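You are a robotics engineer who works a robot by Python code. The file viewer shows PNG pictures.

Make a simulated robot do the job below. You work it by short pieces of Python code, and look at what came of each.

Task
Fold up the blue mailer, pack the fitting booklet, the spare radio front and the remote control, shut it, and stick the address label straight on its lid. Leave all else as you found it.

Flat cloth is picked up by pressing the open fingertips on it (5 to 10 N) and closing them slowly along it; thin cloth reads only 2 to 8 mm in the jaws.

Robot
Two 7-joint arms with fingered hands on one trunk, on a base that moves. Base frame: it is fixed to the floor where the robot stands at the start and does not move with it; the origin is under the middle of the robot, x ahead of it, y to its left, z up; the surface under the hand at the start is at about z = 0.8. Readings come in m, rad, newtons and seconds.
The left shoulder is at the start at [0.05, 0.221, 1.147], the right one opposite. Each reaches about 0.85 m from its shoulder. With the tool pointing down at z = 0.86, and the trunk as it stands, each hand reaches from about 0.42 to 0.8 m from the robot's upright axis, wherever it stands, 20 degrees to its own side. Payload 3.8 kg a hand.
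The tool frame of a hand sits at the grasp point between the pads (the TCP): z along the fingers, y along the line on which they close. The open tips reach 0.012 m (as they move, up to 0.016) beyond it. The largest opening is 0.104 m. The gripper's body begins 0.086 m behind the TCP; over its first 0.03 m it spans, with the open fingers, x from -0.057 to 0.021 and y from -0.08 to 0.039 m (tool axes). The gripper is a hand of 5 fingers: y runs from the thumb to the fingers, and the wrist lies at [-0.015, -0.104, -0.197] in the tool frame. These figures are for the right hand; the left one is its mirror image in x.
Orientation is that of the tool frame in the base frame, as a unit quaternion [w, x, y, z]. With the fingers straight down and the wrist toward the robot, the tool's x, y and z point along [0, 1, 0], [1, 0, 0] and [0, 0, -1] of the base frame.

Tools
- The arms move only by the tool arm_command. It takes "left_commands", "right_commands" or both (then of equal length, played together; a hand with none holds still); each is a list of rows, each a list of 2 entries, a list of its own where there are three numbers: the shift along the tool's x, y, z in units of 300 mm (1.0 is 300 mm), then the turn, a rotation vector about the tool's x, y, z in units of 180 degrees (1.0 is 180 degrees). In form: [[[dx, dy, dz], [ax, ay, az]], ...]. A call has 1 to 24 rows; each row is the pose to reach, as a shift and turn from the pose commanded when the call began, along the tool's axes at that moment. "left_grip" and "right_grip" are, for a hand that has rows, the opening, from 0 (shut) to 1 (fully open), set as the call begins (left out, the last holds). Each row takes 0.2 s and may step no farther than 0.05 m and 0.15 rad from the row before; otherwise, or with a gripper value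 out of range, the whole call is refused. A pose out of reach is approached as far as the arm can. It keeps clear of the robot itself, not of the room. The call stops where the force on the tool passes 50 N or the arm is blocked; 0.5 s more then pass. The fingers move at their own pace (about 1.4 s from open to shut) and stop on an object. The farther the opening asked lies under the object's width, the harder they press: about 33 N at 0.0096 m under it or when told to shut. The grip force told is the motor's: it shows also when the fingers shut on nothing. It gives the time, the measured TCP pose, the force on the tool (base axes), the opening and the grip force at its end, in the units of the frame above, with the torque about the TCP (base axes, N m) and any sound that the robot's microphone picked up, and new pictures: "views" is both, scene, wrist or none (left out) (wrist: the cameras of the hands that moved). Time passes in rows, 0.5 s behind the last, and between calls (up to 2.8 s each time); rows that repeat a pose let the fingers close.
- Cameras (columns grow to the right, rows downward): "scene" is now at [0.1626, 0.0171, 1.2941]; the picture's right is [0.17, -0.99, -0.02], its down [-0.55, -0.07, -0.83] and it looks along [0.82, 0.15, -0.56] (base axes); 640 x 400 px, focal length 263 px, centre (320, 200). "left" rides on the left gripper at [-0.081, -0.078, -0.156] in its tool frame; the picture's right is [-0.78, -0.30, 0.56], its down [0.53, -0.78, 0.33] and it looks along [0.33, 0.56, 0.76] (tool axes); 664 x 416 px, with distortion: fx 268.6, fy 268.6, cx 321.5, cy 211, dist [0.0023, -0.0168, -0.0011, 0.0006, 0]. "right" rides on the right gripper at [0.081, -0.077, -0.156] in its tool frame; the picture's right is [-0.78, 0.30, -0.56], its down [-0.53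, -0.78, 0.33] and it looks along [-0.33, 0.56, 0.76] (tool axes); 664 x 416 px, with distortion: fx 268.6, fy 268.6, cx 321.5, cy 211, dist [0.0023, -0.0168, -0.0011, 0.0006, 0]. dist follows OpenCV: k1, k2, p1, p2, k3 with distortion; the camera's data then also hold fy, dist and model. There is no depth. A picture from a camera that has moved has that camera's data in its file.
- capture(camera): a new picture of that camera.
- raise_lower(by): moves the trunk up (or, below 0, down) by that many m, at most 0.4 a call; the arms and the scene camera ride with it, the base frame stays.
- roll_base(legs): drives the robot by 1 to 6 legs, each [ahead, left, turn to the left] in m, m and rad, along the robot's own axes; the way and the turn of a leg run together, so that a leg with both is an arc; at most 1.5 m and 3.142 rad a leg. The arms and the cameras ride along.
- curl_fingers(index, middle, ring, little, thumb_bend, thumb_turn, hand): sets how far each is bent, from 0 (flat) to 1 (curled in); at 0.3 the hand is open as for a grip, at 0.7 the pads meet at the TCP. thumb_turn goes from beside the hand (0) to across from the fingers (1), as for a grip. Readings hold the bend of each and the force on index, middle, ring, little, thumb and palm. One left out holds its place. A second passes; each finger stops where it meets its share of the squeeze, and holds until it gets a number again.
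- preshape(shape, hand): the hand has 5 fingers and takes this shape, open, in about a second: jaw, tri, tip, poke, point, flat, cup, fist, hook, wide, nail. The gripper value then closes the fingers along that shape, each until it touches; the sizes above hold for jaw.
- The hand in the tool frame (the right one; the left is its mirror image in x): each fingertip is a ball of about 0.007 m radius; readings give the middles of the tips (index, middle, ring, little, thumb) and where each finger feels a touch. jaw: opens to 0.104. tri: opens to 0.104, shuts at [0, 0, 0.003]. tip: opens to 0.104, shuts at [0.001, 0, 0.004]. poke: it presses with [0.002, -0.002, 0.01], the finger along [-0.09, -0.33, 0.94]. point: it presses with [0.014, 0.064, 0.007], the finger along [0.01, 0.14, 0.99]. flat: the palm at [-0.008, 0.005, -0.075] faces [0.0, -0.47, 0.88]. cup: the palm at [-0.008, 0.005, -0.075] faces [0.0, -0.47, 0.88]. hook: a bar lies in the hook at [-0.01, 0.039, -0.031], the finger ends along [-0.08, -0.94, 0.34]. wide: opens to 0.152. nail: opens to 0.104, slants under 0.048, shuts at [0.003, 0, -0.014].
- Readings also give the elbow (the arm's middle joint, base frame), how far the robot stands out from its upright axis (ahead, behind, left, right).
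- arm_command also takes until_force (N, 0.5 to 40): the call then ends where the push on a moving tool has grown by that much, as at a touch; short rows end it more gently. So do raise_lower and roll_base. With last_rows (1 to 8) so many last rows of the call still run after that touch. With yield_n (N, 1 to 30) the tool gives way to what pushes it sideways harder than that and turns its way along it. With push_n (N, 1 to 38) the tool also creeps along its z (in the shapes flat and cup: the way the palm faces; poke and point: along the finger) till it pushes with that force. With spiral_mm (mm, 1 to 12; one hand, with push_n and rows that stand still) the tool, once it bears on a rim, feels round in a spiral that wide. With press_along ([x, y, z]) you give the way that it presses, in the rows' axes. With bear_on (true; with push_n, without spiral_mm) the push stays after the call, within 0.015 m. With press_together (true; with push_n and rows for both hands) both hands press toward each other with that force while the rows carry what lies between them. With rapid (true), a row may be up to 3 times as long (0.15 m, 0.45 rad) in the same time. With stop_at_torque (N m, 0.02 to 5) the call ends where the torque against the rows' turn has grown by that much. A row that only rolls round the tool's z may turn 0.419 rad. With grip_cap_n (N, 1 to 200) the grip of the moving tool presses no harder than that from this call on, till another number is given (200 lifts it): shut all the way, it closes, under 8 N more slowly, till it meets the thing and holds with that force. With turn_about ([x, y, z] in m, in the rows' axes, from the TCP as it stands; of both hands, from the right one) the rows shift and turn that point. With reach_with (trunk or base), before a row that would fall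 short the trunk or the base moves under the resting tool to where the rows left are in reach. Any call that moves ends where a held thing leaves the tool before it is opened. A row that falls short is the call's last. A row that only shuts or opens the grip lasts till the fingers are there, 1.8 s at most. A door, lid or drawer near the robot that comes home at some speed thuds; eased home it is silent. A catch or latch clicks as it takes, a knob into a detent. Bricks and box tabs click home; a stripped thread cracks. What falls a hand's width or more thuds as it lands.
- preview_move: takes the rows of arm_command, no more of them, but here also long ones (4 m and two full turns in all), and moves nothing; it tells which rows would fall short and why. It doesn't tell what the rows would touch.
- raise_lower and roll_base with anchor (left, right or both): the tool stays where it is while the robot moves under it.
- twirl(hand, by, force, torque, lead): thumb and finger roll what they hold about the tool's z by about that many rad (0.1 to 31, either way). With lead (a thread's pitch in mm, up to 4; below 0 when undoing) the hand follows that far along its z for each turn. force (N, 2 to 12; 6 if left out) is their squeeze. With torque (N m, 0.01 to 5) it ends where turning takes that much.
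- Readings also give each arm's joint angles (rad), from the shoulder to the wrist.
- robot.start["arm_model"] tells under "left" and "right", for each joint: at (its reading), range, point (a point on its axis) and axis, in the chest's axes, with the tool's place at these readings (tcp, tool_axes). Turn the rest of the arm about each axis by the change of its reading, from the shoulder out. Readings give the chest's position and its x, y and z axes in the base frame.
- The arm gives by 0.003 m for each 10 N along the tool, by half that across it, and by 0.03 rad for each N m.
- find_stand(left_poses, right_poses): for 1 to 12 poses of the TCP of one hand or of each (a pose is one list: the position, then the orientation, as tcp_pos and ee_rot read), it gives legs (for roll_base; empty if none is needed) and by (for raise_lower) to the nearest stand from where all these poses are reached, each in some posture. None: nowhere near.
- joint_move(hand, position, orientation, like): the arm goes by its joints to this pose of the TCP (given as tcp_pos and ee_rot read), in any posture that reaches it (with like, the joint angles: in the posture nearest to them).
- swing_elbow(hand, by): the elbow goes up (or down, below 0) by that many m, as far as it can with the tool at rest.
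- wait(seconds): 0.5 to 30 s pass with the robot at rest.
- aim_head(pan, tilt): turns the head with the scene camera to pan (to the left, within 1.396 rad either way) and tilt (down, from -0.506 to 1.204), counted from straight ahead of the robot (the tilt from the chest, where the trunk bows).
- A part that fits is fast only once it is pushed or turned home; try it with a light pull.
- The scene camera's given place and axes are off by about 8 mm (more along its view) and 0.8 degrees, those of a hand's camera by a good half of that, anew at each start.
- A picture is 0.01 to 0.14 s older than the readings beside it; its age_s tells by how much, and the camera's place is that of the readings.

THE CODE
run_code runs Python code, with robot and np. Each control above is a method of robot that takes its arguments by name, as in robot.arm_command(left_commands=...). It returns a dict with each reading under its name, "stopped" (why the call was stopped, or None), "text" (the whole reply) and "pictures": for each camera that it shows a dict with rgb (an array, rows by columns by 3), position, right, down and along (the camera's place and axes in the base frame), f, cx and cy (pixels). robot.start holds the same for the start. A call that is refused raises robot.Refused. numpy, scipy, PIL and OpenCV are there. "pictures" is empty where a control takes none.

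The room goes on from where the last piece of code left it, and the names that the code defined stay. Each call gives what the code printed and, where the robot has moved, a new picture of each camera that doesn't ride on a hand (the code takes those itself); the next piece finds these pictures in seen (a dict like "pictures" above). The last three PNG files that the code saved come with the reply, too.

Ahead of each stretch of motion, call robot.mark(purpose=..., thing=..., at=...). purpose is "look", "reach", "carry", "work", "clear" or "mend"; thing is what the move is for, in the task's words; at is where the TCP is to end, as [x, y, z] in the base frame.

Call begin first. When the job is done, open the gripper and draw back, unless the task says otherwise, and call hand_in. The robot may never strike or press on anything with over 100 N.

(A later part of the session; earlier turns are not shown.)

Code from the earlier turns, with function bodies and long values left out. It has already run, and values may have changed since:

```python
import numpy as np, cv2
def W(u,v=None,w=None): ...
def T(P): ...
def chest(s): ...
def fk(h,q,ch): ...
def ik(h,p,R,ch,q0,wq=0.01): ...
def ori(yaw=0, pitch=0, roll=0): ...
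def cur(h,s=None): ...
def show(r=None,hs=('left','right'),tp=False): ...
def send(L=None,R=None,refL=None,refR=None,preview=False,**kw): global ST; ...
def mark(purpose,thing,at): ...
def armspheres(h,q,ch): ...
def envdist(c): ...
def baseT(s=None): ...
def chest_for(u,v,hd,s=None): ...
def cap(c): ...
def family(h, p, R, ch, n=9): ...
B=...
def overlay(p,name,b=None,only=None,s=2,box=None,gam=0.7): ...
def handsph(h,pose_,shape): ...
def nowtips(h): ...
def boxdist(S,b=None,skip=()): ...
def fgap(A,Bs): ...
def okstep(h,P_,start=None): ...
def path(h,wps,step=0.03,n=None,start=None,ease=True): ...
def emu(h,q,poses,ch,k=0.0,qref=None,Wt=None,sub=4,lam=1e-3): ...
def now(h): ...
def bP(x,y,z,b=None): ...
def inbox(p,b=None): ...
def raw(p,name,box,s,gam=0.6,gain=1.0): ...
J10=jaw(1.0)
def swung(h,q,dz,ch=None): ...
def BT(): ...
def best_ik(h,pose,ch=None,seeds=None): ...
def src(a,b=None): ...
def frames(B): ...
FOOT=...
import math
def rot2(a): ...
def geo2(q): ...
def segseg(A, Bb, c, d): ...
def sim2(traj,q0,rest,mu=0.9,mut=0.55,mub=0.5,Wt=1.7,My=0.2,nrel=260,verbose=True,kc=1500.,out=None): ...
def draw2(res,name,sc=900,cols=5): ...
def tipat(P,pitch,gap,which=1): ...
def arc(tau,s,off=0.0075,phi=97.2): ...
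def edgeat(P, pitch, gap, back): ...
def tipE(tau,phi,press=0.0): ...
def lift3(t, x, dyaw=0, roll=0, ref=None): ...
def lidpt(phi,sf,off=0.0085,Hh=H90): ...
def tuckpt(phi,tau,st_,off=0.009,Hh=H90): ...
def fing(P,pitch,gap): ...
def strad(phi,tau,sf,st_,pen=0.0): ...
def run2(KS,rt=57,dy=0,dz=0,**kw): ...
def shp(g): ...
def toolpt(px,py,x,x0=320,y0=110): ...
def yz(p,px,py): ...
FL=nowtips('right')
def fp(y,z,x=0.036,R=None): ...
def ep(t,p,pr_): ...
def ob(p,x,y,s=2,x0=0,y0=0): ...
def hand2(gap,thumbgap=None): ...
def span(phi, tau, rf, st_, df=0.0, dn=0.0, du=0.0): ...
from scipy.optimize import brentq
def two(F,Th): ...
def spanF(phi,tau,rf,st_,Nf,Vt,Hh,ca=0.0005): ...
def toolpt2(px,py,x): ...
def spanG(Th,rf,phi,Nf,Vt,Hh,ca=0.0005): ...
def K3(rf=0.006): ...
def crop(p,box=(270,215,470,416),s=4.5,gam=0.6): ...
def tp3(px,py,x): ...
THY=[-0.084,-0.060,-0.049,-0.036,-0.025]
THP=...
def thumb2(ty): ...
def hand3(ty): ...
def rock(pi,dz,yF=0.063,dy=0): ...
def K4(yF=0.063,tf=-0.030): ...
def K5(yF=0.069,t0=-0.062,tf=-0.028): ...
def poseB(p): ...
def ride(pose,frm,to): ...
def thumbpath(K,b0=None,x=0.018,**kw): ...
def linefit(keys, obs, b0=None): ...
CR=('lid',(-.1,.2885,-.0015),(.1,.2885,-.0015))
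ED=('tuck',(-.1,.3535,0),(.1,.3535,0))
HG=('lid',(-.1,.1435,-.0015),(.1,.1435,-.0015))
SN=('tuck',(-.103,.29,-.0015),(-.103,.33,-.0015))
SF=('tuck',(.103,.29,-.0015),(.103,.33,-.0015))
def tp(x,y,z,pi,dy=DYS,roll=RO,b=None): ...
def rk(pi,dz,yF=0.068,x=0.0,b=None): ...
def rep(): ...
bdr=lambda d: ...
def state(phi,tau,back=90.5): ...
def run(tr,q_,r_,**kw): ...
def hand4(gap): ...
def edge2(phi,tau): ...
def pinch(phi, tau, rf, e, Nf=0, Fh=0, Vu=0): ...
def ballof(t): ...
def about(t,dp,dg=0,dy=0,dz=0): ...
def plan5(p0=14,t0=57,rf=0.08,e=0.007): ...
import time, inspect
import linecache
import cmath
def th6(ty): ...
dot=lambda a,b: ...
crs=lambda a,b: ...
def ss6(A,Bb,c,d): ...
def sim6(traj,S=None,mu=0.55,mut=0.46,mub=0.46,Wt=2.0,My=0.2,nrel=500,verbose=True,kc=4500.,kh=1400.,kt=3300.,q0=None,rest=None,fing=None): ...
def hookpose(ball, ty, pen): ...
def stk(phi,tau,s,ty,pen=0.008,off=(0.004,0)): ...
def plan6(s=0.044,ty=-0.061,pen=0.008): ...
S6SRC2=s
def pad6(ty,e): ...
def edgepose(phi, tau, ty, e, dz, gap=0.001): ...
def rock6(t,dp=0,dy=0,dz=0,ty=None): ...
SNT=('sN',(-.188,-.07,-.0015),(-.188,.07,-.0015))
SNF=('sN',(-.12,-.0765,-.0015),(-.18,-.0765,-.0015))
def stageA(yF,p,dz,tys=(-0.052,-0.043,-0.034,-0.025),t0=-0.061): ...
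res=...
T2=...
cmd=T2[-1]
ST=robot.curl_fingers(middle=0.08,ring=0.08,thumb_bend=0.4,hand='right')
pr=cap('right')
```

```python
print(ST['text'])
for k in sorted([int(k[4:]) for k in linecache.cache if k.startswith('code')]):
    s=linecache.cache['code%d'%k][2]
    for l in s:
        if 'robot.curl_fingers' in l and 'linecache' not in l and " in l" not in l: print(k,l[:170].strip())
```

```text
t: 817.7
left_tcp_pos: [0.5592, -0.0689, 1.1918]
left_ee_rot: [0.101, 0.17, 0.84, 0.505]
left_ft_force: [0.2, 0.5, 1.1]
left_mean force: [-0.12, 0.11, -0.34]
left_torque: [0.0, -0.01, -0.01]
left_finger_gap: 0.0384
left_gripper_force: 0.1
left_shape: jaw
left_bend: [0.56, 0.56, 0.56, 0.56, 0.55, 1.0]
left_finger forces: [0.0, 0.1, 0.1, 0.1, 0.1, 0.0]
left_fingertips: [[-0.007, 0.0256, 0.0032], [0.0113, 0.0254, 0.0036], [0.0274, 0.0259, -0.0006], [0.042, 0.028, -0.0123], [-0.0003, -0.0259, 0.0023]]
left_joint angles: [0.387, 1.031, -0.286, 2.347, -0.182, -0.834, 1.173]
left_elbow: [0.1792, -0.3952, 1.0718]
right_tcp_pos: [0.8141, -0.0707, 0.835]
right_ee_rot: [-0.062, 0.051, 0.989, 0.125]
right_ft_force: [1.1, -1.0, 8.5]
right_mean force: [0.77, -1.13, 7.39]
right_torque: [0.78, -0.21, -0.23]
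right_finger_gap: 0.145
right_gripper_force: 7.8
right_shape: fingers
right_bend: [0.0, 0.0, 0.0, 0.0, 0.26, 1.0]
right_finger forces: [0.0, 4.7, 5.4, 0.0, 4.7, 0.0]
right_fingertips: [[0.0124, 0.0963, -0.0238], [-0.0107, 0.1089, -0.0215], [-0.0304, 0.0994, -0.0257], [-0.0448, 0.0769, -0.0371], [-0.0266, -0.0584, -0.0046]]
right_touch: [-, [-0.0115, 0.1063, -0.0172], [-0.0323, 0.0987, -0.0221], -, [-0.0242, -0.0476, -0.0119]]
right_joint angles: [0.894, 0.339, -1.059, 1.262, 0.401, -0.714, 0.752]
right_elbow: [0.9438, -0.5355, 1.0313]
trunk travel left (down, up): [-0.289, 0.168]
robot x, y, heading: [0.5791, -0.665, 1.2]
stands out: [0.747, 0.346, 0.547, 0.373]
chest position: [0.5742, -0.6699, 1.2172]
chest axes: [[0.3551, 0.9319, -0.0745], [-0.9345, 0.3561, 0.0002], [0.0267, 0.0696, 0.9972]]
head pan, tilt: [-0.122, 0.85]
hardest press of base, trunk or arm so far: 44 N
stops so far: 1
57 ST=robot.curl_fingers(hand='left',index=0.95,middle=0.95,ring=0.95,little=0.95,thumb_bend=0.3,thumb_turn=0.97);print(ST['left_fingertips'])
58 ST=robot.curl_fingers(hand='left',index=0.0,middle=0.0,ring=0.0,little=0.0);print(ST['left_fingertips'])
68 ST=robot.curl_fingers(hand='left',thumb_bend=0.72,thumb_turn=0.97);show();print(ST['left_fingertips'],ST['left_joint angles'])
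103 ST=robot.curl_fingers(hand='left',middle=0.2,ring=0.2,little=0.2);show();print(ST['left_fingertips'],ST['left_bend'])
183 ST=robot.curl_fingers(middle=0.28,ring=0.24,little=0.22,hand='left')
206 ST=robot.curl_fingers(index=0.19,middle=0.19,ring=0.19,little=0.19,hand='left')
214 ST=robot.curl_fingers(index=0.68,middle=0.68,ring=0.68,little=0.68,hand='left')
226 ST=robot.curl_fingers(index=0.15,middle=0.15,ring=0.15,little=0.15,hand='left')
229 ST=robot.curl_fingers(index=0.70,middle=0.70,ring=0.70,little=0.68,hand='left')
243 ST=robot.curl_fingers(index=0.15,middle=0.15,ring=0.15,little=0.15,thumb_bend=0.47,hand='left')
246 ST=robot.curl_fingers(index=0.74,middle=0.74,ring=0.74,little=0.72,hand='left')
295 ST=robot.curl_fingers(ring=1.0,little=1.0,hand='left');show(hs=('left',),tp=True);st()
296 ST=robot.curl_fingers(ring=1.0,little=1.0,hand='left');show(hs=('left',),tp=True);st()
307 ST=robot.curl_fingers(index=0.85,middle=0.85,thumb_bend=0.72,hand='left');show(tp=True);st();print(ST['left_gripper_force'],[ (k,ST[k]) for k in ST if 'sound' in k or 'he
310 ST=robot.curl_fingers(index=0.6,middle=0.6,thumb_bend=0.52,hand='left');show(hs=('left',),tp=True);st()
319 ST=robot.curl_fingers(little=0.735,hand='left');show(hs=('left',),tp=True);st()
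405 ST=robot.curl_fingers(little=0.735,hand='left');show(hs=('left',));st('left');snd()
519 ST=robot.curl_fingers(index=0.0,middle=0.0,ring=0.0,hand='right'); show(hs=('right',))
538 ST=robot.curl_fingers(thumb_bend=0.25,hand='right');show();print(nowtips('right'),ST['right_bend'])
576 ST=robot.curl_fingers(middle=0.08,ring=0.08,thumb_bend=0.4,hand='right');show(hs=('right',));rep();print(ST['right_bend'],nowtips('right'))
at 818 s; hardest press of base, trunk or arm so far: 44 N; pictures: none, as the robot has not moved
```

```python
r=send(R=[cmd],refR=cmd,grip_cap_n=200);show(hs=('right',));rep();print(ST['right_bend'],ST['right_gripper_force'])
ST=robot.curl_fingers(thumb_bend=0.42,hand='right');show(hs=('right',));rep();print(ST['right_bend'],ST['right_gripper_force'],nowtips('right'))
pr=cap('right');raw(pr,'r.png',(0,0,664,416),2)
```

```text
t 818.0 stopped: None []
  right [0.1381 0.0022 0.0351] [116.   14.2   7.8] F [1.7 0.6 7.6] gap 0.1448 ff [0.0, 4.7, 5.4, 0.0, 4.6, 0.1] elb [ 0.49 -0.33  0.23] [('right_mean force', [1.33, -0.49, 7.89]), ('right_touch', [None, [-0.0107, 0.1056, -0.0169], [-0.0311, 0.0984, -0.0223], None, [-0.0243, -0.0474, -0.0121]])]
  tips [[0.0014, 0.0279, 0.0792], [0.0221, 0.0198, 0.0783], [0.0258, -0.1285, 0.0202]] thumb tool [-0.0266 -0.0584 -0.0046] touch [[0.0009, 0.0258, 0.074], [0.0223, 0.0197, 0.0747], [0.024, -0.1198, 0.0304]] Fbox [ 1.8 -0.1  7.6]
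[0.01, 0.0, 0.0, 0.0, 0.26, 1.0] 7.3
t 819.0 stopped: None []
  right [0.1384 0.0022 0.036 ] [116.   14.2   7.8] F [1.9 0.9 8.9] gap 0.1418 ff [0.1, 4.2, 6.7, 0.0, 4.5, 0.1] elb [ 0.49 -0.33  0.23] [('right_mean force', [1.51, -0.33, 8.46]), ('right_touch', [None, [-0.0107, 0.1063, -0.0163], [-0.0318, 0.0982, -0.0209], None, [-0.0257, -0.045, -0.0088]])]
  tips [[0.0011, 0.0262, 0.0792], [0.0231, 0.0192, 0.0776], [0.0276, -0.1246, 0.0224]] thumb tool [-0.0284 -0.0543 -0.0051] touch [[0.001, 0.0264, 0.0745], [0.0231, 0.0197, 0.0741], [0.0249, -0.1167, 0.0285]] Fbox [2.1 0.2 8.9]
[0.01, 0.0, 0.0, 0.0, 0.32, 1.0] 8.2 [[ 0.0124  0.0963 -0.0238]
 [-0.0101  0.1072 -0.0209]
 [-0.0313  0.0986 -0.0244]
 [-0.0448  0.0769 -0.0371]
 [-0.0284 -0.0543 -0.0051]]
at 819 s; hardest press of base, trunk or arm so far: 44 N; pictures: scene, r.png
```

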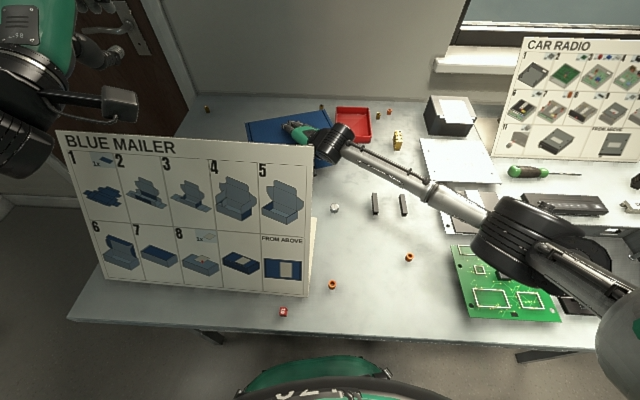

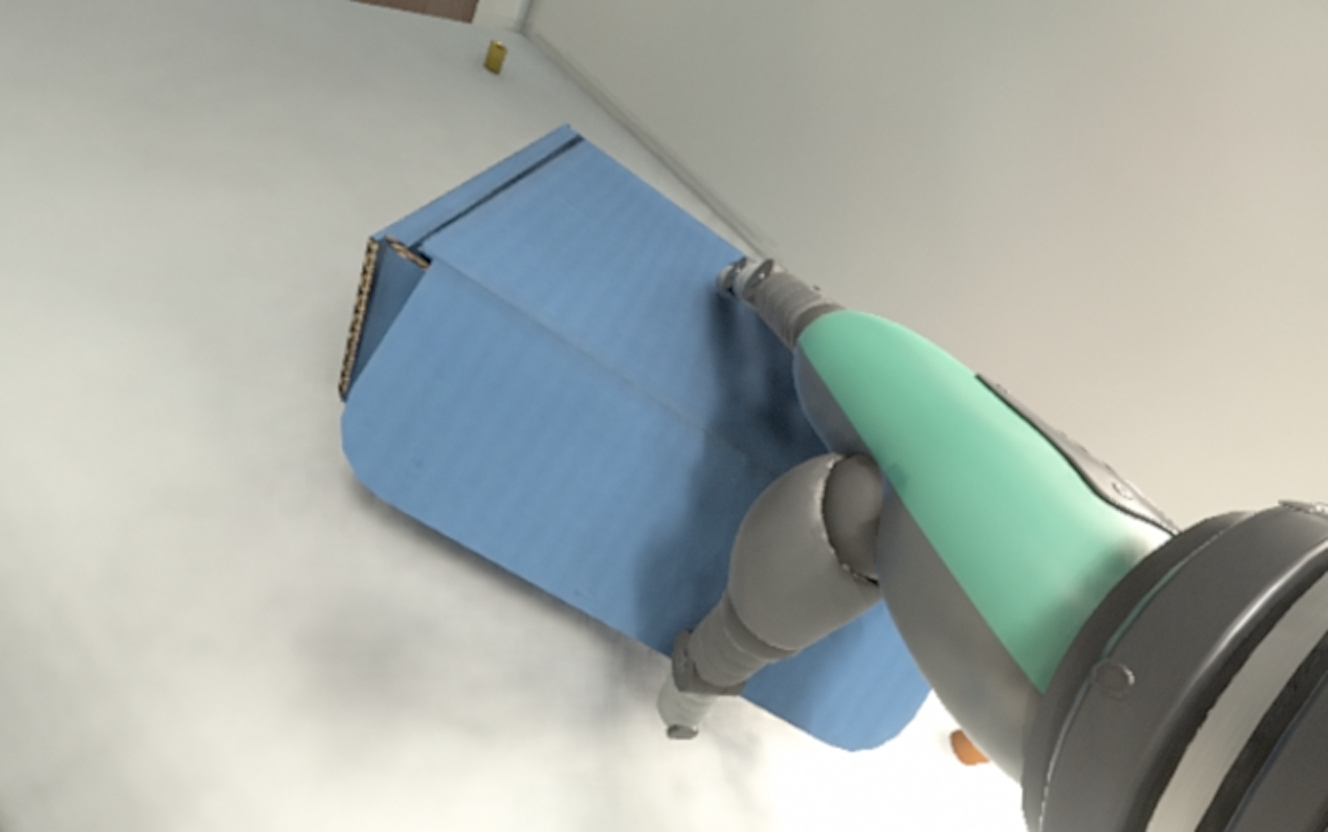

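```python
ST=robot.wait(seconds=2);show(hs=('right',));rep();print(ST['right_bend'],ST['right_gripper_force'],nowtips('right')[[1,2,4]])
```

```text
t 821.0 stopped: None []
  right [0.1384 0.0022 0.0361] [115.9  14.2   7.7] F [1.4 0.4 8.9] gap 0.1418 ff [0.0, 4.2, 6.8, 0.1, 4.6, 0.0] elb [ 0.49 -0.33  0.23] [('right_mean force', [1.93, -0.13, 8.96]), ('right_touch', [None, [-0.0115, 0.1057, -0.0162], [-0.0318, 0.0984, -0.0214], None, [-0.0262, -0.0438, -0.0084]])]
  tips [[0.0012, 0.0262, 0.0794], [0.0232, 0.0192, 0.0778], [0.0275, -0.1247, 0.0225]] thumb tool [-0.0284 -0.0543 -0.0051] touch [[0.002, 0.0259, 0.0743], [0.0233, 0.0197, 0.0748], [0.0252, -0.1155, 0.0285]] Fbox [ 1.5 -0.1  8.9]
[0.01, 0.0, 0.0, 0.0, 0.32, 1.0] 8.1 [[-0.0101  0.1072 -0.0209]
 [-0.0313  0.0986 -0.0244]
 [-0.0284 -0.0543 -0.0051]]
at 821 s; hardest press of base, trunk or arm so far: 44 N; pictures: scene
```

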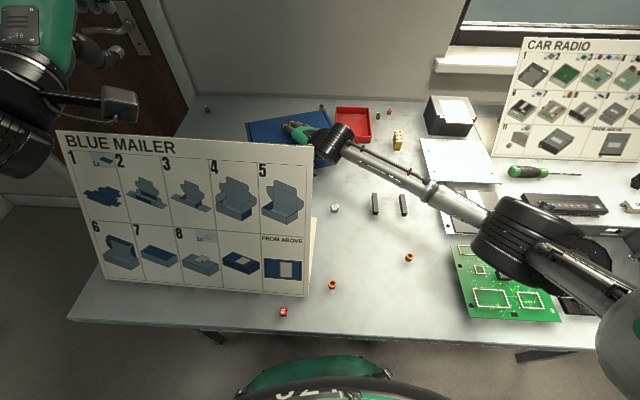

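```python
ST=robot.curl_fingers(thumb_bend=0.55,hand='right');show(hs=('right',));rep();print(ST['right_bend'],ST['right_gripper_force'],nowtips('right')[[1,2,4]])
pr=cap('right');raw(pr,'r.png',(0,0,664,416),2)
```

```text
t 821.8 stopped: None []
  right [0.1383 0.002  0.0362] [115.9  14.2   7.7] F [1.8 0.4 8.9] gap 0.1403 ff [0.1, 4.2, 6.7, 0.1, 5.1, 0.0] elb [ 0.49 -0.33  0.23] [('right_mean force', [1.2, -0.55, 9.05]), ('right_touch', [None, [-0.0112, 0.1063, -0.0162], [-0.032, 0.0977, -0.0211], None, [-0.0279, -0.0443, -0.0065]])]
  tips [[0.0011, 0.026, 0.0795], [0.0231, 0.0191, 0.0779], [0.028, -0.1236, 0.0218]] thumb tool [-0.0292 -0.0534 -0.0041] touch [[0.0015, 0.0264, 0.0746], [0.0234, 0.019, 0.0744], [0.0265, -0.1155, 0.0265]] Fbox [ 1.8 -0.3  8.9]
[0.01, 0.0, 0.0, 0.0, 0.11, 1.0] 8.0 [[-0.0101  0.1072 -0.0209]
 [-0.0313  0.0986 -0.0244]
 [-0.0292 -0.0534 -0.0041]]
at 822 s; hardest press of base, trunk or arm so far: 44 N; pictures: scene, r.png
```

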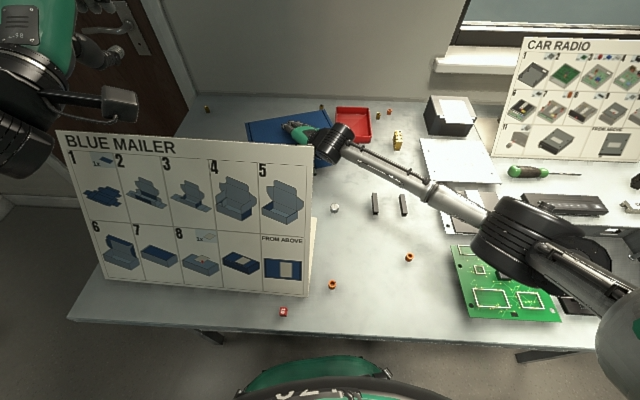

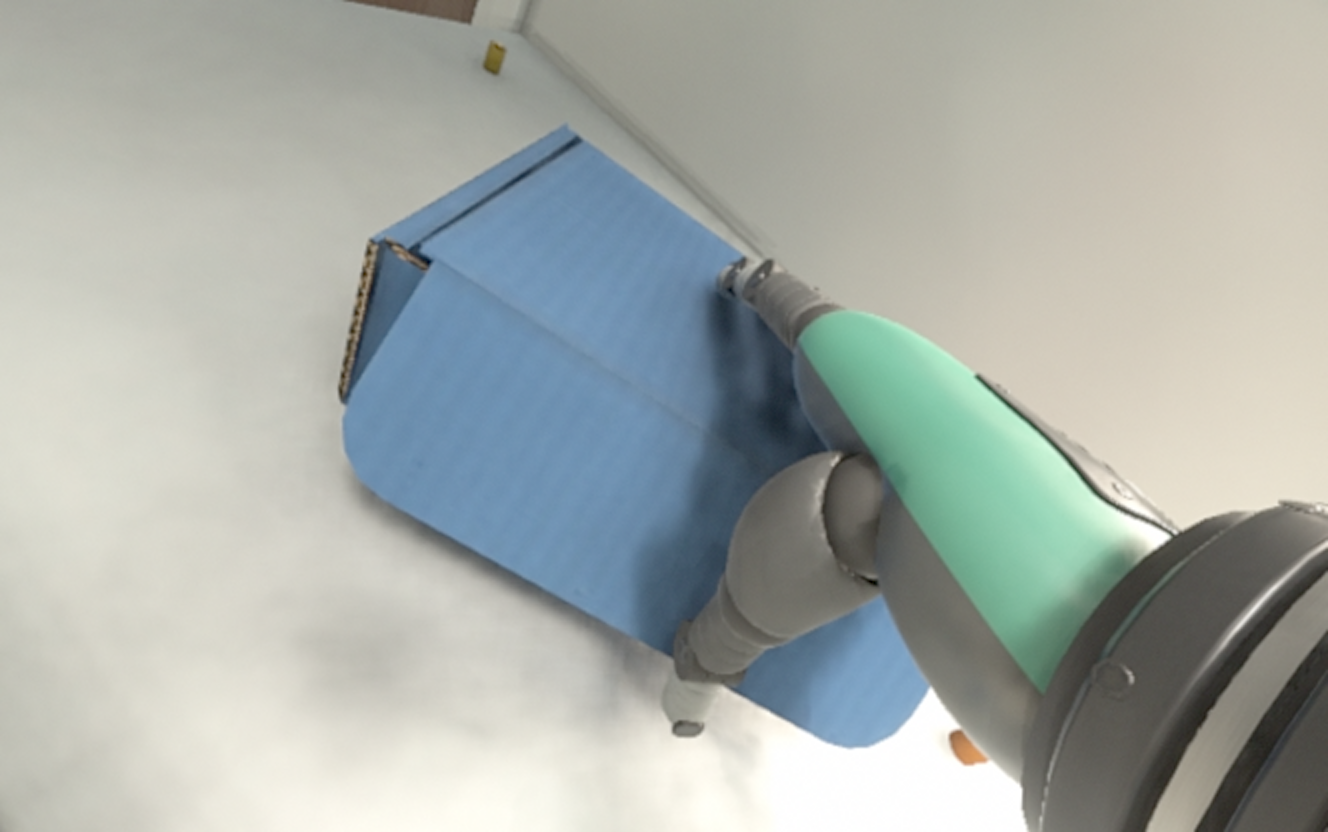

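```python
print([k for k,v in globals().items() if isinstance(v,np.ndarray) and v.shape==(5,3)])
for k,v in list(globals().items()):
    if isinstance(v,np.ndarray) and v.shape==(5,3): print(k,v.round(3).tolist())
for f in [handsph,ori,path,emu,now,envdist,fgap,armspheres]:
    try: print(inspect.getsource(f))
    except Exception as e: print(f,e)
obs=[ob(pr,400,508)+ED,ob(pr,640,641)+ED,ob(pr,800,728)+ED,ob(pr,385,337)+SN,ob(pr,915,702)+SF,ob(pr,620,168)+HG,ob(pr,720,242)+HG,ob(pr,400,223)+SNT,ob(pr,540,141)+SNT,ob(pr,354,320)+SNF,ob(pr,500,302)+CR,ob(pr,680,414)+CR]
b_=linefit(['u','v','yaw','lid','tuck'],obs)
```

```text
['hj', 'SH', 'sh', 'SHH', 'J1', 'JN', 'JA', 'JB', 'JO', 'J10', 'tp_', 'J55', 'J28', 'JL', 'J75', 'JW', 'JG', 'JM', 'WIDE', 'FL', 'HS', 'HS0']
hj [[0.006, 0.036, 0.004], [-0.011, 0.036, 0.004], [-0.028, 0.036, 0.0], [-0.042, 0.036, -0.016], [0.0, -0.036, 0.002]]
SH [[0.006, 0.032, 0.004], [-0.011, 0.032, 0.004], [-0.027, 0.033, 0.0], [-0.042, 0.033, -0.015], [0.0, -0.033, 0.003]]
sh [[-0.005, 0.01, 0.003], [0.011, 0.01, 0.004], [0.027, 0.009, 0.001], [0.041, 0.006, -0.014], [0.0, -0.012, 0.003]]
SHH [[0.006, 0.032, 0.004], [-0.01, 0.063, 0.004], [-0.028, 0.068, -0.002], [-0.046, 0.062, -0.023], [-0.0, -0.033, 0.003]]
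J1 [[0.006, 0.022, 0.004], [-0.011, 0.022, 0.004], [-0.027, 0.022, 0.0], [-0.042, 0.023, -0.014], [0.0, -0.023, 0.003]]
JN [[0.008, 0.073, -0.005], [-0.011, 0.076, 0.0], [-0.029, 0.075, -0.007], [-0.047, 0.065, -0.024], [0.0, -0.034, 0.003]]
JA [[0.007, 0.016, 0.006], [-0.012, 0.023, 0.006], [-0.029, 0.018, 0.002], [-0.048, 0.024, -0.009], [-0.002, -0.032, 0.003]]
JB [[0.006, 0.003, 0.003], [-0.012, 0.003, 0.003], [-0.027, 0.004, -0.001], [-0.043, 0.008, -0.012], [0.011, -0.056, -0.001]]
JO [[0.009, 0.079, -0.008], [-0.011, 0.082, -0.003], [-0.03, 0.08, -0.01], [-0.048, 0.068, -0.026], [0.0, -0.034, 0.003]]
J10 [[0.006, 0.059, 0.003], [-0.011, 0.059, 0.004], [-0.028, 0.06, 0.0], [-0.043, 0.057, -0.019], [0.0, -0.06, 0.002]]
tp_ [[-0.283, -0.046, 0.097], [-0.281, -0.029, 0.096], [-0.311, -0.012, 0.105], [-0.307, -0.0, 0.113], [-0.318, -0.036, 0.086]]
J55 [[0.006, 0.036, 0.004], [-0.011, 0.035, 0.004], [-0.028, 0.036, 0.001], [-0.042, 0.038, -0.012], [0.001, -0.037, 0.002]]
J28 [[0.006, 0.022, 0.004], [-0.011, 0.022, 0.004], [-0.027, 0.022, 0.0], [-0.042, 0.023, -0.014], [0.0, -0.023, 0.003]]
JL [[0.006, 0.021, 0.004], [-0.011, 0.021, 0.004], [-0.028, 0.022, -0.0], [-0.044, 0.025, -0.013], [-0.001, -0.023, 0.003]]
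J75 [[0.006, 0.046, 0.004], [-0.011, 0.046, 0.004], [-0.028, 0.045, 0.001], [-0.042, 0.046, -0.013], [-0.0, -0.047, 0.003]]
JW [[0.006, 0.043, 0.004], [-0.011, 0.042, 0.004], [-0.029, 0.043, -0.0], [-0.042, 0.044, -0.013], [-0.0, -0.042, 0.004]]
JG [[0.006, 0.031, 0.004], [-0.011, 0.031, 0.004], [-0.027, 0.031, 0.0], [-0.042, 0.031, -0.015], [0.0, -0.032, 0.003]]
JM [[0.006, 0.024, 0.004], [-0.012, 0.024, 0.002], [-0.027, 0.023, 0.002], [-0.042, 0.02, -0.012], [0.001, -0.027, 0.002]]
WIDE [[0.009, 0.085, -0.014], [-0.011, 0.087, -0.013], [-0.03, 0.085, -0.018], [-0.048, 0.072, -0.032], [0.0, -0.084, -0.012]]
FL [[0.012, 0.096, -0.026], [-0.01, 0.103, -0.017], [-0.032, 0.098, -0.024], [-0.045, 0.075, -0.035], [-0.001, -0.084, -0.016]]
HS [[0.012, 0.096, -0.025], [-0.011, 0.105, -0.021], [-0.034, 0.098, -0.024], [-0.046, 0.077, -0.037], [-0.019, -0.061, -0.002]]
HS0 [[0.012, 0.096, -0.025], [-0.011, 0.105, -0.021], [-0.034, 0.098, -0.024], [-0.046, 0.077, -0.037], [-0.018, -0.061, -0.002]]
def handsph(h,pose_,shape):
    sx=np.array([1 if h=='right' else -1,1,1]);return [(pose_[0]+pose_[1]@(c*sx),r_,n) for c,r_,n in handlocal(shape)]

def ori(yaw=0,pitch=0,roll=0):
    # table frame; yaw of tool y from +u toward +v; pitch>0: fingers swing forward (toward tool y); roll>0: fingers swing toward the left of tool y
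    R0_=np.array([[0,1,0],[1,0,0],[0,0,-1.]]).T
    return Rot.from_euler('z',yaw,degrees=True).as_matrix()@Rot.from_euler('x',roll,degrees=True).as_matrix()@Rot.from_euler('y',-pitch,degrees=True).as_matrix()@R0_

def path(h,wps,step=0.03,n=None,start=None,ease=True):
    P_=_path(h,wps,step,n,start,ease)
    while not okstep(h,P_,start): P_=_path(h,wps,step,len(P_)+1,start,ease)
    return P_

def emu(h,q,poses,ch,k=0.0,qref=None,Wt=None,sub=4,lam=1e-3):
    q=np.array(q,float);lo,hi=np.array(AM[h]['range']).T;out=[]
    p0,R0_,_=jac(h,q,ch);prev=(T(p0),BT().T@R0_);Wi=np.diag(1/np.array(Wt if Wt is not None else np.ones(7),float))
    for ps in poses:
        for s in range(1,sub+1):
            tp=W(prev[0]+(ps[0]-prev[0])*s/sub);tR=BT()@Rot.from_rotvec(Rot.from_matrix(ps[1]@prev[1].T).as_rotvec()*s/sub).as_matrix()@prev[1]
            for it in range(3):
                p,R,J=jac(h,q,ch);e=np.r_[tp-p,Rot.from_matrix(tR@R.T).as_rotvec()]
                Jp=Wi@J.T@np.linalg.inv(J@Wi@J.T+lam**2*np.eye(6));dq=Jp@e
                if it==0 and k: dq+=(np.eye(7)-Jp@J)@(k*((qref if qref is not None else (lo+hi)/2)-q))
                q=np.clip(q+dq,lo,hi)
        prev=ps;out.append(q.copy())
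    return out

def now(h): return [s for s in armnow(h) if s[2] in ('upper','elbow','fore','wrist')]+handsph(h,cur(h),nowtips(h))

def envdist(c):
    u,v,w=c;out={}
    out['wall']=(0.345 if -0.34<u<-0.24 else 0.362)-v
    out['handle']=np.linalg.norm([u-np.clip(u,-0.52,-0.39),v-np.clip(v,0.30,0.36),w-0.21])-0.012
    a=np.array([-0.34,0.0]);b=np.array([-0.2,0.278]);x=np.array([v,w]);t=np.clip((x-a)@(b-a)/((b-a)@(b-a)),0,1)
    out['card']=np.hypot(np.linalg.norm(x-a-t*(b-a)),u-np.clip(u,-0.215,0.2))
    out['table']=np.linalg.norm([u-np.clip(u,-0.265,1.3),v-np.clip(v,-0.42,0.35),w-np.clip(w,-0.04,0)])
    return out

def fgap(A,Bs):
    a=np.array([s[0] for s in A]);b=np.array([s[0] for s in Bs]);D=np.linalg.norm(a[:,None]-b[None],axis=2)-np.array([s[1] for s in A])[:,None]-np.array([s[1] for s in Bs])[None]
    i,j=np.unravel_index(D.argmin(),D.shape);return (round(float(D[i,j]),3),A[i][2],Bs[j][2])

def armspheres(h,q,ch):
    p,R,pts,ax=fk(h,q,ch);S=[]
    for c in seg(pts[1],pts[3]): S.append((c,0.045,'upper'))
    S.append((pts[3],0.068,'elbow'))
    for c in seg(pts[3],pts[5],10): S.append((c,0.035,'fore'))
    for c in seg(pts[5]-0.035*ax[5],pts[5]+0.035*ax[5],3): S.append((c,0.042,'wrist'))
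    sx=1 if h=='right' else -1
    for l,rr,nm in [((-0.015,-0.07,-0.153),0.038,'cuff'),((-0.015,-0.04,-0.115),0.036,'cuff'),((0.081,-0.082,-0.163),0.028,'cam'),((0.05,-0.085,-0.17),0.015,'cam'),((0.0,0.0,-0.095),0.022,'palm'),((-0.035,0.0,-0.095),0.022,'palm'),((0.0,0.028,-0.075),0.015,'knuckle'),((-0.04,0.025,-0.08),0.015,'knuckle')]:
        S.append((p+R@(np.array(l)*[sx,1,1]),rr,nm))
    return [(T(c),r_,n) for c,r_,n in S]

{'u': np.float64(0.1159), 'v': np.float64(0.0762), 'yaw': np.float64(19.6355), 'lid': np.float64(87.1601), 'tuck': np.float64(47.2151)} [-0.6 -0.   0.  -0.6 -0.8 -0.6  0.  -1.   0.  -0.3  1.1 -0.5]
at 822 s; hardest press of base, trunk or arm so far: 44 N; pictures: none, as the robot has not moved
```

```python
B.update(b_);Rb=frames(B)['base'][:3,:3]; bx,by,bz=Rb.T;rep()
CH=chest(ST);qL=np.array(ST['left_joint angles']);NR=now('right')
def lpose(x,y,z,dy,pi,ro,tip):
    R=ori(B['yaw']+90+dy,pi,ro);return (bP(x,y,z)-R@(np.array(tip)*[-1,1,1]),R)
def evalL(ps,shape,q0=None):
    P_=path('left',[(ps[0]+[0,-0.03,0.12],ps[1]),ps],step=0.04)
    Q=emu('left',qL if q0 is None else q0,P_,CH,sub=1);q=Q[-1];a,A,pts,_=fk('left',q,CH)
    S=[s for s in armspheres('left',q,CH) if s[2] in ('upper','elbow','fore','wrist')]+handsph('left',ps,shape)
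    card=min((envdist(c)['card']-r_,n) for c,r_,n in S)
    D=boxdist([s for s in S if not(s[2].startswith('f') and s[2]!='fore')],dict(B,lid=55,tuck=105),())
    return dict(err=round(np.linalg.norm(T(a)-ps[0]),3),card=(round(card[0],3),card[1]),box=min(D.values()),other=fgap(S,NR),q=q.round(2).tolist(),wr=T(pts[5]).round(2).tolist(),el=T(pts[3]).round(2).tolist())
FLs=FL.copy();FLs[4]=[0,-0.026,0.002]
for dy in (-30,-45,-60):
    for pi in (-15,-5,5):
        print('flat',dy,pi,evalL(lpose(-0.05,0.088,0.066,dy,pi,0,FL[1]),FLs))
for dy in (-45,-60):
    for pi in (0,12):
        print('jaw',dy,pi,evalL(lpose(-0.06,0.088,0.058,dy,pi,0,J10[1]),J10))
```

```text
tips [[0.0016, 0.0226, 0.0795], [0.0236, 0.0157, 0.0779], [0.0295, -0.1269, 0.0218]] thumb tool [-0.0292 -0.0534 -0.0041] touch [[0.002, 0.0229, 0.0746], [0.0239, 0.0157, 0.0744], [0.0279, -0.1188, 0.0265]] Fbox [ 1.8 -0.3  8.9]
flat -30 -15 {'err': np.float64(1.17), 'card': (np.float64(0.143), 'wrist'), 'box': (-0.017, 'thenar'), 'other': (0.047, 'f0tip', 'f1tip'), 'q': [2.97, -0.4, 2.57, 0.03, 2.86, -0.55, -3.0], 'wr': [0.22, -0.45, 0.97], 'el': [0.1, -0.53, 0.68]}
flat -30 -5 {'err': np.float64(0.0), 'card': (np.float64(-0.023), 'fore'), 'box': (-0.015, 'thenar'), 'other': (0.042, 'mcp', 'f0'), 'q': [1.2, 0.12, -0.93, 0.62, 0.85, -0.95, 0.02], 'wr': [0.0, -0.04, 0.26], 'el': [-0.04, -0.37, 0.3]}
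flat -30 5 {'err': np.float64(0.0), 'card': (np.float64(-0.033), 'fore'), 'box': (-0.011, 'palm'), 'other': (0.021, 'cam', 'cam'), 'q': [1.07, 0.24, -0.97, 0.85, 0.78, -0.77, 0.14], 'wr': [-0.01, -0.08, 0.23], 'el': [-0.07, -0.4, 0.27]}
flat -45 -15 {'err': np.float64(0.103), 'card': (np.float64(0.055), 'fore'), 'box': (0.01, 'thumbtip'), 'other': (0.047, 'f0tip', 'f1tip'), 'q': [1.51, -0.22, -0.98, 0.03, 1.18, -1.02, -0.7], 'wr': [0.05, -0.02, 0.34], 'el': [0.05, -0.34, 0.39]}
flat -45 -5 {'err': np.float64(1.268), 'card': (np.float64(0.123), 'wrist'), 'box': (0.008, 'thumbtip'), 'other': (0.046, 'f0tip', 'f1tip'), 'q': [2.97, -0.4, 0.38, 0.03, 2.54, -0.52, -3.0], 'wr': [0.23, -0.46, 0.97], 'el': [0.11, -0.58, 0.69]}
flat -45 5 {'err': np.float64(0.0), 'card': (np.float64(-0.026), 'fore'), 'box': (-0.002, 'palm'), 'other': (0.044, 'f0', 'f0tip'), 'q': [1.17, 0.21, -0.99, 0.57, 1.28, -0.74, -0.52], 'wr': [-0.06, -0.06, 0.23], 'el': [-0.07, -0.38, 0.3]}
flat -60 -15 {'err': np.float64(1.1), 'card': (np.float64(0.149), 'cam'), 'box': (0.031, 'mcp'), 'other': (0.048, 'f0tip', 'f0tip'), 'q': [-1.15, -0.4, -1.87, 0.03, -2.16, -2.01, 2.52], 'wr': [0.36, -1.12, 0.23], 'el': [0.2, -0.85, 0.34]}
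flat -60 -5 {'err': np.float64(0.814), 'card': (np.float64(0.132), 'cam'), 'box': (0.019, 'mcp'), 'other': (0.048, 'f0tip', 'f0tip'), 'q': [0.07, -0.4, -0.98, 2.51, -0.6, 2.01, -3.0], 'wr': [0.19, -0.46, 0.45], 'el': [0.15, -0.6, 0.16]}
flat -60 5 {'err': np.float64(1.068), 'card': (np.float64(0.127), 'cam'), 'box': (0.006, 'mcp'), 'other': (0.047, 'f0', 'f0tip'), 'q': [2.97, 2.57, -1.47, 0.03, -1.26, -2.01, -3.0], 'wr': [-0.3, -0.82, -0.08], 'el': [-0.15, -0.73, 0.19]}
jaw -45 0 {'err': np.float64(1.227), 'card': (np.float64(0.144), 'wrist'), 'box': (0.009, 'thenar'), 'other': (0.057, 'f0', 'f1tip'), 'q': [2.97, -0.4, 0.36, 0.03, 0.51, -0.31, 3.0], 'wr': [0.23, -0.46, 0.97], 'el': [0.11, -0.58, 0.69]}
jaw -45 12 {'err': np.float64(0.993), 'card': (np.float64(0.118), 'wrist'), 'box': (0.008, 'thumbtip'), 'other': (0.054, 'f0', 'f0tip'), 'q': [2.97, -0.4, 2.57, 0.03, 2.86, -2.01, -3.0], 'wr': [0.22, -0.45, 0.97], 'el': [0.1, -0.53, 0.68]}
jaw -60 0 {'err': np.float64(0.299), 'card': (np.float64(0.151), 'cam'), 'box': (0.031, 'thumbtip'), 'other': (0.055, 'f0', 'f0tip'), 'q': [-1.15, 2.57, 1.16, 0.92, 2.29, -0.65, -0.72], 'wr': [-0.15, -0.09, 0.5], 'el': [-0.16, -0.41, 0.49]}
jaw -60 12 {'err': np.float64(1.104), 'card': (np.float64(0.142), 'cam'), 'box': (0.025, 'palm'), 'other': (0.055, 'f0', 'f0tip'), 'q': [-1.15, -0.4, 2.17, 0.03, 2.86, 2.01, -3.0], 'wr': [0.34, -1.13, 0.23], 'el': [0.15, -0.88, 0.34]}
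at 822 s; hardest press of base, trunk or arm so far: 44 N; pictures: none, as the robot has not moved
```

```python
print(FOOT.round(3).tolist())
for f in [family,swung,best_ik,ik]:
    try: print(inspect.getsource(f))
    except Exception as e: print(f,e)
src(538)
print(baseT(),[T(fk(h,np.array(ST[h+'_joint angles']),CH)[2][1]).round(3) for h in ('left','right')])
```

```text
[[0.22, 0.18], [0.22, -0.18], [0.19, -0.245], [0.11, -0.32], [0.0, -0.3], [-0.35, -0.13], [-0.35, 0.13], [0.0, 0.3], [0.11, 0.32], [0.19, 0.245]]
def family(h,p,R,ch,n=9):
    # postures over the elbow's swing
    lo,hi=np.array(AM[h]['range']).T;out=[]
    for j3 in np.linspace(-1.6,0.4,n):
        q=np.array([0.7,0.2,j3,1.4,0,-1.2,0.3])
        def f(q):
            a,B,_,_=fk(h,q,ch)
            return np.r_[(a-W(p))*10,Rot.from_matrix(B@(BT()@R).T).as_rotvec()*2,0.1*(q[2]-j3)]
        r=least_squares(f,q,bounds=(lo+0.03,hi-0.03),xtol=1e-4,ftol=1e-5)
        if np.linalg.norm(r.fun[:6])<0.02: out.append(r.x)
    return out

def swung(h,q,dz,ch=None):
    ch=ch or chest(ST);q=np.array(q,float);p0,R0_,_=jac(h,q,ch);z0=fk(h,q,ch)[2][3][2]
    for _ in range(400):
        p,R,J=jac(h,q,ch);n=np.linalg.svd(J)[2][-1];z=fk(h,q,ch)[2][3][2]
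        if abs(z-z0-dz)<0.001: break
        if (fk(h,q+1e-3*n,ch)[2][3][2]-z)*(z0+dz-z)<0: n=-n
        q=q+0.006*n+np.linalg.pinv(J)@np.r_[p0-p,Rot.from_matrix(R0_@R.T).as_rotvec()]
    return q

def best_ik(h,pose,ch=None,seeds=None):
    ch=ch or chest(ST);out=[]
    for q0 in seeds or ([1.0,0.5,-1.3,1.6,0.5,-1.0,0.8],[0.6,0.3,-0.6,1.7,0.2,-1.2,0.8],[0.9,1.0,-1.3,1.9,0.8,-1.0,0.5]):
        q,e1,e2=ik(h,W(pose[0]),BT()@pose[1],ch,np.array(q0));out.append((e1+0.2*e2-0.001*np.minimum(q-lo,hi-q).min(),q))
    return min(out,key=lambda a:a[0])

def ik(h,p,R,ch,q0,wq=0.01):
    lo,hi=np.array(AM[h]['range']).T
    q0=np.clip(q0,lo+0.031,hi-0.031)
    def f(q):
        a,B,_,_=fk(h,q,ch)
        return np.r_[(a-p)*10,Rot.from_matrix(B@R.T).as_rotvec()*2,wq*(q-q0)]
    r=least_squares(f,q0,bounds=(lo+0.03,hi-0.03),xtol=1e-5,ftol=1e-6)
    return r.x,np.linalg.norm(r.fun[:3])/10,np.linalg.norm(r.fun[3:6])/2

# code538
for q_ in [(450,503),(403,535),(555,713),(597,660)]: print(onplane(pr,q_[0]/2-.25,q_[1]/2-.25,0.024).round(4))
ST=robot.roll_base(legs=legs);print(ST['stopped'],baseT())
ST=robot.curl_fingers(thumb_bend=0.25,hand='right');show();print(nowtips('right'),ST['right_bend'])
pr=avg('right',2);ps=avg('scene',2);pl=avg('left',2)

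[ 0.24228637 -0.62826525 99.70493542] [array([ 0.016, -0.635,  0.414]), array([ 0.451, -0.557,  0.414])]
at 822 s; hardest press of base, trunk or arm so far: 44 N; pictures: none, as the robot has not moved
```

```python
PADT=np.array([-0.0275,-0.0445,-0.007]);pT,RT=cur('right');print(inbox(pT+RT@PADT),edge2(1.8,47.2))
def ep6(phi,tau,pi,x=0.028,dy=6.3,ro=7.7,off=(0,0)):
    E=edge2(phi,tau)+off;R=ori(B['yaw']+90+dy,pi,ro);return (bP(x,E[0]-0.0015,E[1]-0.0015)-R@PADT,R)
STT=[(2,47,14),(5,60,14),(8,72,14),(14,85,14),(21,95,14),(28,103,13),(32,107,12),(32,107,0)]
RP=[ep6(*s) for s in STT];qR=np.array(ST['right_joint angles']);HSR=nowtips('right')
def armS(h,q,ch): return [s for s in armspheres(h,q,ch) if s[2] in ('upper','elbow','fore','wrist')]
def cardd(S): 
    r=min((envdist(c)['card']-r_,n) for c,r_,n in S);return (round(float(r[0]),3),r[1])
def stand(u,v,hd,dz=0):
    ch=chest_for(u,v,hd);return (ch[0]+[0,0,dz],ch[1])
def evalstand(ch,ps):
    q,e1,e2=ik('left',W(ps[0]),BT()@ps[1],ch,np.array([1.0,0.3,-1.0,1.0,0.8,-0.9,0.0]))
    out='L e%.3f j4 %.2f card %s'%(e1,q[3],cardd(armS('left',q,ch)))
    if e1<0.002:
        q2=swung('left',q,0.05,ch);out+=' swung %s q %s'%(cardd(armS('left',q2,ch)),q2.round(1))
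    q=qR;o=[]
    for p in (RP[0],RP[-2],RP[-1]):
        q,e1,e2=ik('right',W(p[0]),BT()@p[1],ch,q);o.append('e%.3f j4 %.2f c%.3f'%(e1,q[3],cardd(armS('right',q,ch))[0]))
    return out+' | R '+' ; '.join(o)
for st_ in ((0.242,-0.628,99.7,0),(0.2,-0.622,90,0),(0.16,-0.62,88,0),(0.16,-0.62,88,0.04),(0.12,-0.62,85,0.03),(0.2,-0.62,85,0.03)):
    print(st_)
    for dy,pi in ((-40,-10),(-45,-2)):
        print('  ',dy,pi,evalstand(stand(*st_),lpose(-0.04,0.086,0.068,dy,pi,0,FL[1])))
```

```text
[ 0.02762912 -0.11910617  0.02694508] [-0.1155684   0.02827287]
(0.242, -0.628, 99.7, 0)
   -40 -10 L e0.005 j4 0.19 card (0.008, 'fore') | R e0.000 j4 1.25 c0.056 ; e0.000 j4 1.01 c0.076 ; e0.000 j4 0.69 c0.069
   -45 -2 L e0.000 j4 0.32 card (-0.012, 'fore') swung (-0.002, 'fore') q [ 1.5  0.  -2.4  0.3  2.8 -0.7 -0.7] | R e0.000 j4 1.25 c0.056 ; e0.000 j4 1.01 c0.076 ; e0.000 j4 0.69 c0.069
(0.2, -0.622, 90, 0)
   -40 -10 L e0.000 j4 0.86 card (-0.022, 'fore') swung (0.006, 'fore') q [ 1.4  0.4 -1.5  0.9  1.4 -0.9  0.1] | R e0.000 j4 1.16 c0.054 ; e0.000 j4 0.89 c0.062 ; e0.000 j4 0.43 c0.047
   -45 -2 L e0.000 j4 0.97 card (-0.029, 'fore') swung (-0.018, 'fore') q [ 1.3  0.5 -1.4  1.   1.3 -0.8 -0. ] | R e0.000 j4 1.16 c0.054 ; e0.000 j4 0.89 c0.062 ; e0.000 j4 0.43 c0.047
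(0.16, -0.62, 88, 0)
   -40 -10 L e0.000 j4 0.93 card (-0.02, 'fore') swung (0.006, 'fore') q [ 1.4  0.4 -1.4  0.9  1.3 -1.   0.2] | R e0.000 j4 1.21 c0.054 ; e0.000 j4 0.95 c0.058 ; e0.000 j4 0.58 c0.045
   -45 -2 L e0.000 j4 1.04 card (-0.035, 'fore') swung (-0.021, 'fore') q [ 1.3  0.5 -1.4  1.   1.2 -0.8  0.1] | R e0.000 j4 1.21 c0.054 ; e0.000 j4 0.95 c0.058 ; e0.000 j4 0.58 c0.045
(0.16, -0.62, 88, 0.04)
   -40 -10 L e0.000 j4 0.83 card (-0.007, 'fore') swung (0.021, 'fore') q [ 1.3  0.4 -1.5  0.8  1.3 -0.9  0.2] | R e0.000 j4 1.09 c0.054 ; e0.000 j4 0.84 c0.053 ; e0.000 j4 0.32 c0.039
   -45 -2 L e0.000 j4 0.94 card (-0.027, 'fore') swung (-0.004, 'fore') q [ 1.2  0.5 -1.5  0.9  1.3 -0.7  0.1] | R e0.000 j4 1.09 c0.054 ; e0.000 j4 0.84 c0.053 ; e0.000 j4 0.32 c0.039
(0.12, -0.62, 85, 0.03)
   -40 -10 L e0.000 j4 0.93 card (-0.009, 'fore') swung (0.018, 'fore') q [ 1.3  0.4 -1.5  0.9  1.2 -0.9  0.3] | R e0.000 j4 1.11 c0.054 ; e0.000 j4 0.86 c0.046 ; e0.000 j4 0.40 c0.032
   -45 -2 L e0.000 j4 1.04 card (-0.034, 'fore') swung (-0.009, 'fore') q [ 1.2  0.5 -1.4  1.   1.1 -0.7  0.2] | R e0.000 j4 1.11 c0.054 ; e0.000 j4 0.86 c0.046 ; e0.000 j4 0.40 c0.032
(0.2, -0.62, 85, 0.03)
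   -40 -10 L e0.000 j4 0.98 card (-0.014, 'fore') swung (0.014, 'fore') q [ 1.3  0.6 -1.4  1.   1.3 -0.9  0.2] | R e0.000 j4 0.95 c0.054 ; e0.000 j4 0.60 c0.048 ; e0.012 j4 0.19 c0.037
   -45 -2 L e0.000 j4 1.06 card (-0.027, 'fore') swung (-0.009, 'fore') q [ 1.2  0.7 -1.4  1.1  1.3 -0.7  0. ] | R e0.000 j4 0.95 c0.054 ; e0.000 j4 0.60 c0.048 ; e0.012 j4 0.19 c0.037
at 822 s; hardest press of base, trunk or arm so far: 44 N; pictures: none, as the robot has not moved
```

```python
s=S6SRC2.replace("def sim6(","def sim8(")
s=s.replace("t,dt=th6(ty);","t,dt=th6g(-tc/2-0.008+ty);fa,fb,ft=fg6(tc);").replace("(Qt+kt*(tc-ty))","(Qt+kt*(0-ty))").replace("ty=traj[0][3]","ty=0.").replace("rad[i]+0.0015-D,mu,kc)","rad[i]+0.0015-D,mu if i>1 else muf,kc)").replace("fing=None,","fing=None,muf=0.5,").replace("kt=3300.","kt=6000.")
TCG=[[complex(p[0],-p[1]) for p in t] for t in THP]
def th6g(ty):
    i=min(max(int(np.searchsorted(THY,ty))-1,0),3);f=(ty-THY[i])/(THY[i+1]-THY[i])
    return [a+(b-a)*f for a,b in zip(TCG[i],TCG[i+1])],[(b-a)/(THY[i+1]-THY[i]) for a,b in zip(TCG[i],TCG[i+1])]
_FG={}
def fg6(g):
    k=round(g*2e4)
    if k not in _FG: C=hand2(k/2e4);_FG[k]=tuple(complex(p[0],-p[1]) for p in (C[1][0],C[1][1],C[2][1]))
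    return _FG[k]
exec(s);S8SRC=s
def gpose(phi,tau,g,e,dz=0.0):
    # edge on the thumb e up from the ball's middle (along the thumb); fingertip on the lid
    t,_=th6g(-g/2-0.008);L1=abs(t[3]-t[2])
    if e<L1: d=(t[3]-t[2])/L1;p=t[3]-e*d+0.0095j*d
    else: d=(t[2]-t[1])/abs(t[2]-t[1]);p=t[2]-(e-L1)*d+0.011j*d
    E=complex(*edge2(phi,tau));ft=fg6(g)[2];L=abs(ft-p)
    rf=brentq(lambda r:abs(complex(*lidpt(phi,0.145-r,0.0085-dz))-E)-L,-0.05,0.145);Fp=complex(*lidpt(phi,0.145-rf,0.0085-dz))
    Rr=(Fp-E)/(ft-p);Rr/=abs(Rr);o=E-Rr*p;return (o.real,o.imag,math.degrees(cmath.phase(Rr)),g),rf
for g,e in ((0.15,0.028),(0.135,0.026),(0.125,0.012)):
  t0_,rf=gpose(2,42,g,e);print(g,e,'rf',round(rf,3),np.round(t0_,3))
  t1=(t0_[0],t0_[1]-0.008,t0_[2]-1.5,g)
  tr=[t0_,t1]+[(t1[0]+0.0045*k,t1[1]+0.003*k,t1[2]+1.5*k,g-0.008*k) for k in range(1,6)]
  res,S7=sim8(tr,q0=state(2,42),rest=np.radians([84,72,29]),mu=0.58,mub=0.5,My=0.22)
  if g==0.15: draw2(res,'a.png',cols=7)
```

```text
0.15 0.028 rf 0.068 [-0.059  0.032 27.617  0.15 ]
0 hand -59 32 p28 t150 | ty -0 ball -141 8 fy 7 Y 0.2 rho -0.0 phi 3 tau 41 tip -121 37 F -1.1 0.9 ['fd-lid76 1.2/-0.2', 'tm-tuck65 1.4/0.3']
1 hand -59 24 p26 t150 | ty -0 ball -142 8 fy 7 Y 0.5 rho -0.2 phi 3 tau 40 tip -122 36 F -3.3 6.7 ['fd-lid76 7.8/0.9', 'tm-tuck65 2.7/1.2', 'wall 2.1/-0.1']
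2 hand -55 27 p28 t142 | ty -1 ball -132 8 fy 8 Y 2.6 rho -0.3 phi 3 tau 43 tip -119 36 F -3.7 6.5 ['fd-lid74 11.3/-5.0', 'tm-tuck65 9.4/4.3', 'wall 1.3/0.6']
3 hand -50 30 p29 t134 | ty -1 ball -121 10 fy 11 Y 2.4 rho -0.4 phi 6 tau 50 tip -111 37 F -2.3 7.6 ['fd-lid73 15.2/-7.4', 'tm-tuck65 11.6/5.9']
4 hand -46 33 p31 t126 | ty -1 ball -110 12 fy 13 Y 2.4 rho -0.5 phi 8 tau 57 tip -105 38 F -2.3 8.8 ['fd-lid73 19.0/-8.4', 'tm-tuck65 14.3/7.0', 'wall 1.4/0.7']
5 hand -41 36 p32 t118 | ty -1 ball -100 14 fy 14 Y 2.5 rho -0.6 phi 10 tau 66 tip -98 40 F -3.0 10.0 ['fd-lid73 22.0/-6.9', 'tm-tuck65 15.4/7.6', 'wall 2.8/1.4']
6 hand -37 39 p34 t110 | ty -1 ball -90 17 fy 15 Y 2.9 rho -2.4 phi 13 tau 74 tip -94 38 F -4.9 11.9 ['fd-lid74 24.1/-3.9', 'tm-tuck65 16.2/6.9', 'wall 6.5/1.8']
0.135 0.026 rf 0.079 [-0.064  0.037 31.534  0.135]
0 hand -64 37 p32 t135 | ty -0 ball -134 7 fy -4 Y 0.3 rho -0.0 phi 3 tau 41 tip -121 38 F -1.0 0.9 ['fd-lid65 1.4/-0.3', 'tm-tuck65 1.5/0.3']
1 hand -64 29 p30 t135 | ty -0 ball -135 6 fy -4 Y 0.5 rho -0.1 phi 2 tau 39 tip -122 37 F -3.1 6.5 ['fd-lid65 7.7/0.6', 'tm-tuck65 2.9/0.9', 'wall 2.5/-0.4']
2 hand -59 32 p32 t127 | ty -1 ball -126 7 fy -2 Y 3.8 rho -0.3 phi 3 tau 41 tip -121 36 F -3.9 6.1 ['fd-lid63 11.4/-5.7', 'tm-tuck65 10.7/3.5', 'wall 2.4/1.1']
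3 hand -55 35 p33 t119 | ty -1 ball -115 8 fy -1 Y 10.5 rho -0.3 phi 3 tau 41 tip -121 36 F -3.8 5.9 ['fd-lid57 12.0/-6.0', 'tm-tuck65 11.3/3.6', 'wall 1.6/0.6']
4 hand -50 38 p35 t111 | ty -1 ball -105 9 fy 1 Y 16.9 rho -0.3 phi 3 tau 40 tip -121 37 F -3.8 5.9 ['fd-lid52 12.9/-6.4', 'tm-tuck65 12.1/3.7', 'wall 1.4/0.7']
5 hand -46 41 p36 t103 | ty -1 ball -95 11 fy 2 Y 23.2 rho -0.3 phi 3 tau 40 tip -120 38 F -3.8 5.9 ['fd-lid46 13.8/-6.9', 'tm-tuck65 13.1/3.7', 'wall 1.4/0.6']
6 hand -41 44 p38 t95 | ty -1 ball -86 14 fy 3 Y 29.9 rho -0.2 phi 3 tau 38 tip -120 40 F -3.5 5.3 ['fd-lid39 12.3/-6.2', 'tm-tuck65 12.1/2.3', 'wall 1.3/0.2']
0.125 0.012 rf 0.079 [-0.064  0.048 26.651  0.125]
0 hand -64 48 p27 t125 | ty -0 ball -131 23 fy -4 Y 0.3 rho -0.0 phi 3 tau 41 tip -121 36 F -1.1 0.7 ['fd-lid65 0.9/-0.1', 'td-tuck65 1.2/0.3']
1 hand -64 40 p25 t125 | ty -0 ball -131 22 fy -3 Y 0.5 rho -0.1 phi 2 tau 41 tip -121 36 F -3.0 7.0 ['fd-lid66 7.4/1.3', 'td-tuck65 2.0/0.6', 'wall 3.0/-0.8']
2 hand -60 43 p27 t117 | ty -1 ball -123 22 fy -3 Y 3.5 rho -0.2 phi 3 tau 43 tip -120 34 F -3.8 5.9 ['fd-lid63 11.1/-5.5', 'td-tuck65 9.9/4.8', 'wall 3.2/1.4']
3 hand -55 46 p28 t109 | ty -1 ball -113 22 fy -1 Y 11.7 rho -0.2 phi 3 tau 43 tip -120 34 F -3.6 5.6 ['fd-lid56 11.7/-5.8', 'td-tuck65 10.8/4.2', 'wall 2.3/1.0']
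4 hand -51 49 p30 t101 | ty -1 ball -103 23 fy -0 Y 20.2 rho -0.2 phi 3 tau 43 tip -120 35 F -3.3 5.0 ['fd-lid48 11.7/-5.8', 'td-tuck65 11.2/3.3', 'wall 1.2/0.5']
5 hand -46 52 p31 t93 | ty -1 ball -94 26 fy 0 Y 26.1 rho -0.2 phi 4 tau 42 tip -118 38 F -3.1 4.5 ['fd-lid40 11.5/-5.7', 'td-tuck65 11.4/2.2', 'wall 0.7/0.2']
6 hand -42 55 p33 t85 | ty -1 ball -85 29 fy 1 Y 36.8 rho -0.1 phi 3 tau 38 tip -121 41 F -2.6 3.4 ['fd-lid30 8.3/-4.1', 'td-tuck65 8.6/0.1', 'wall 0.6/-0.3']
at 822 s; hardest press of base, trunk or arm so far: 44 N; pictures: a.png
```

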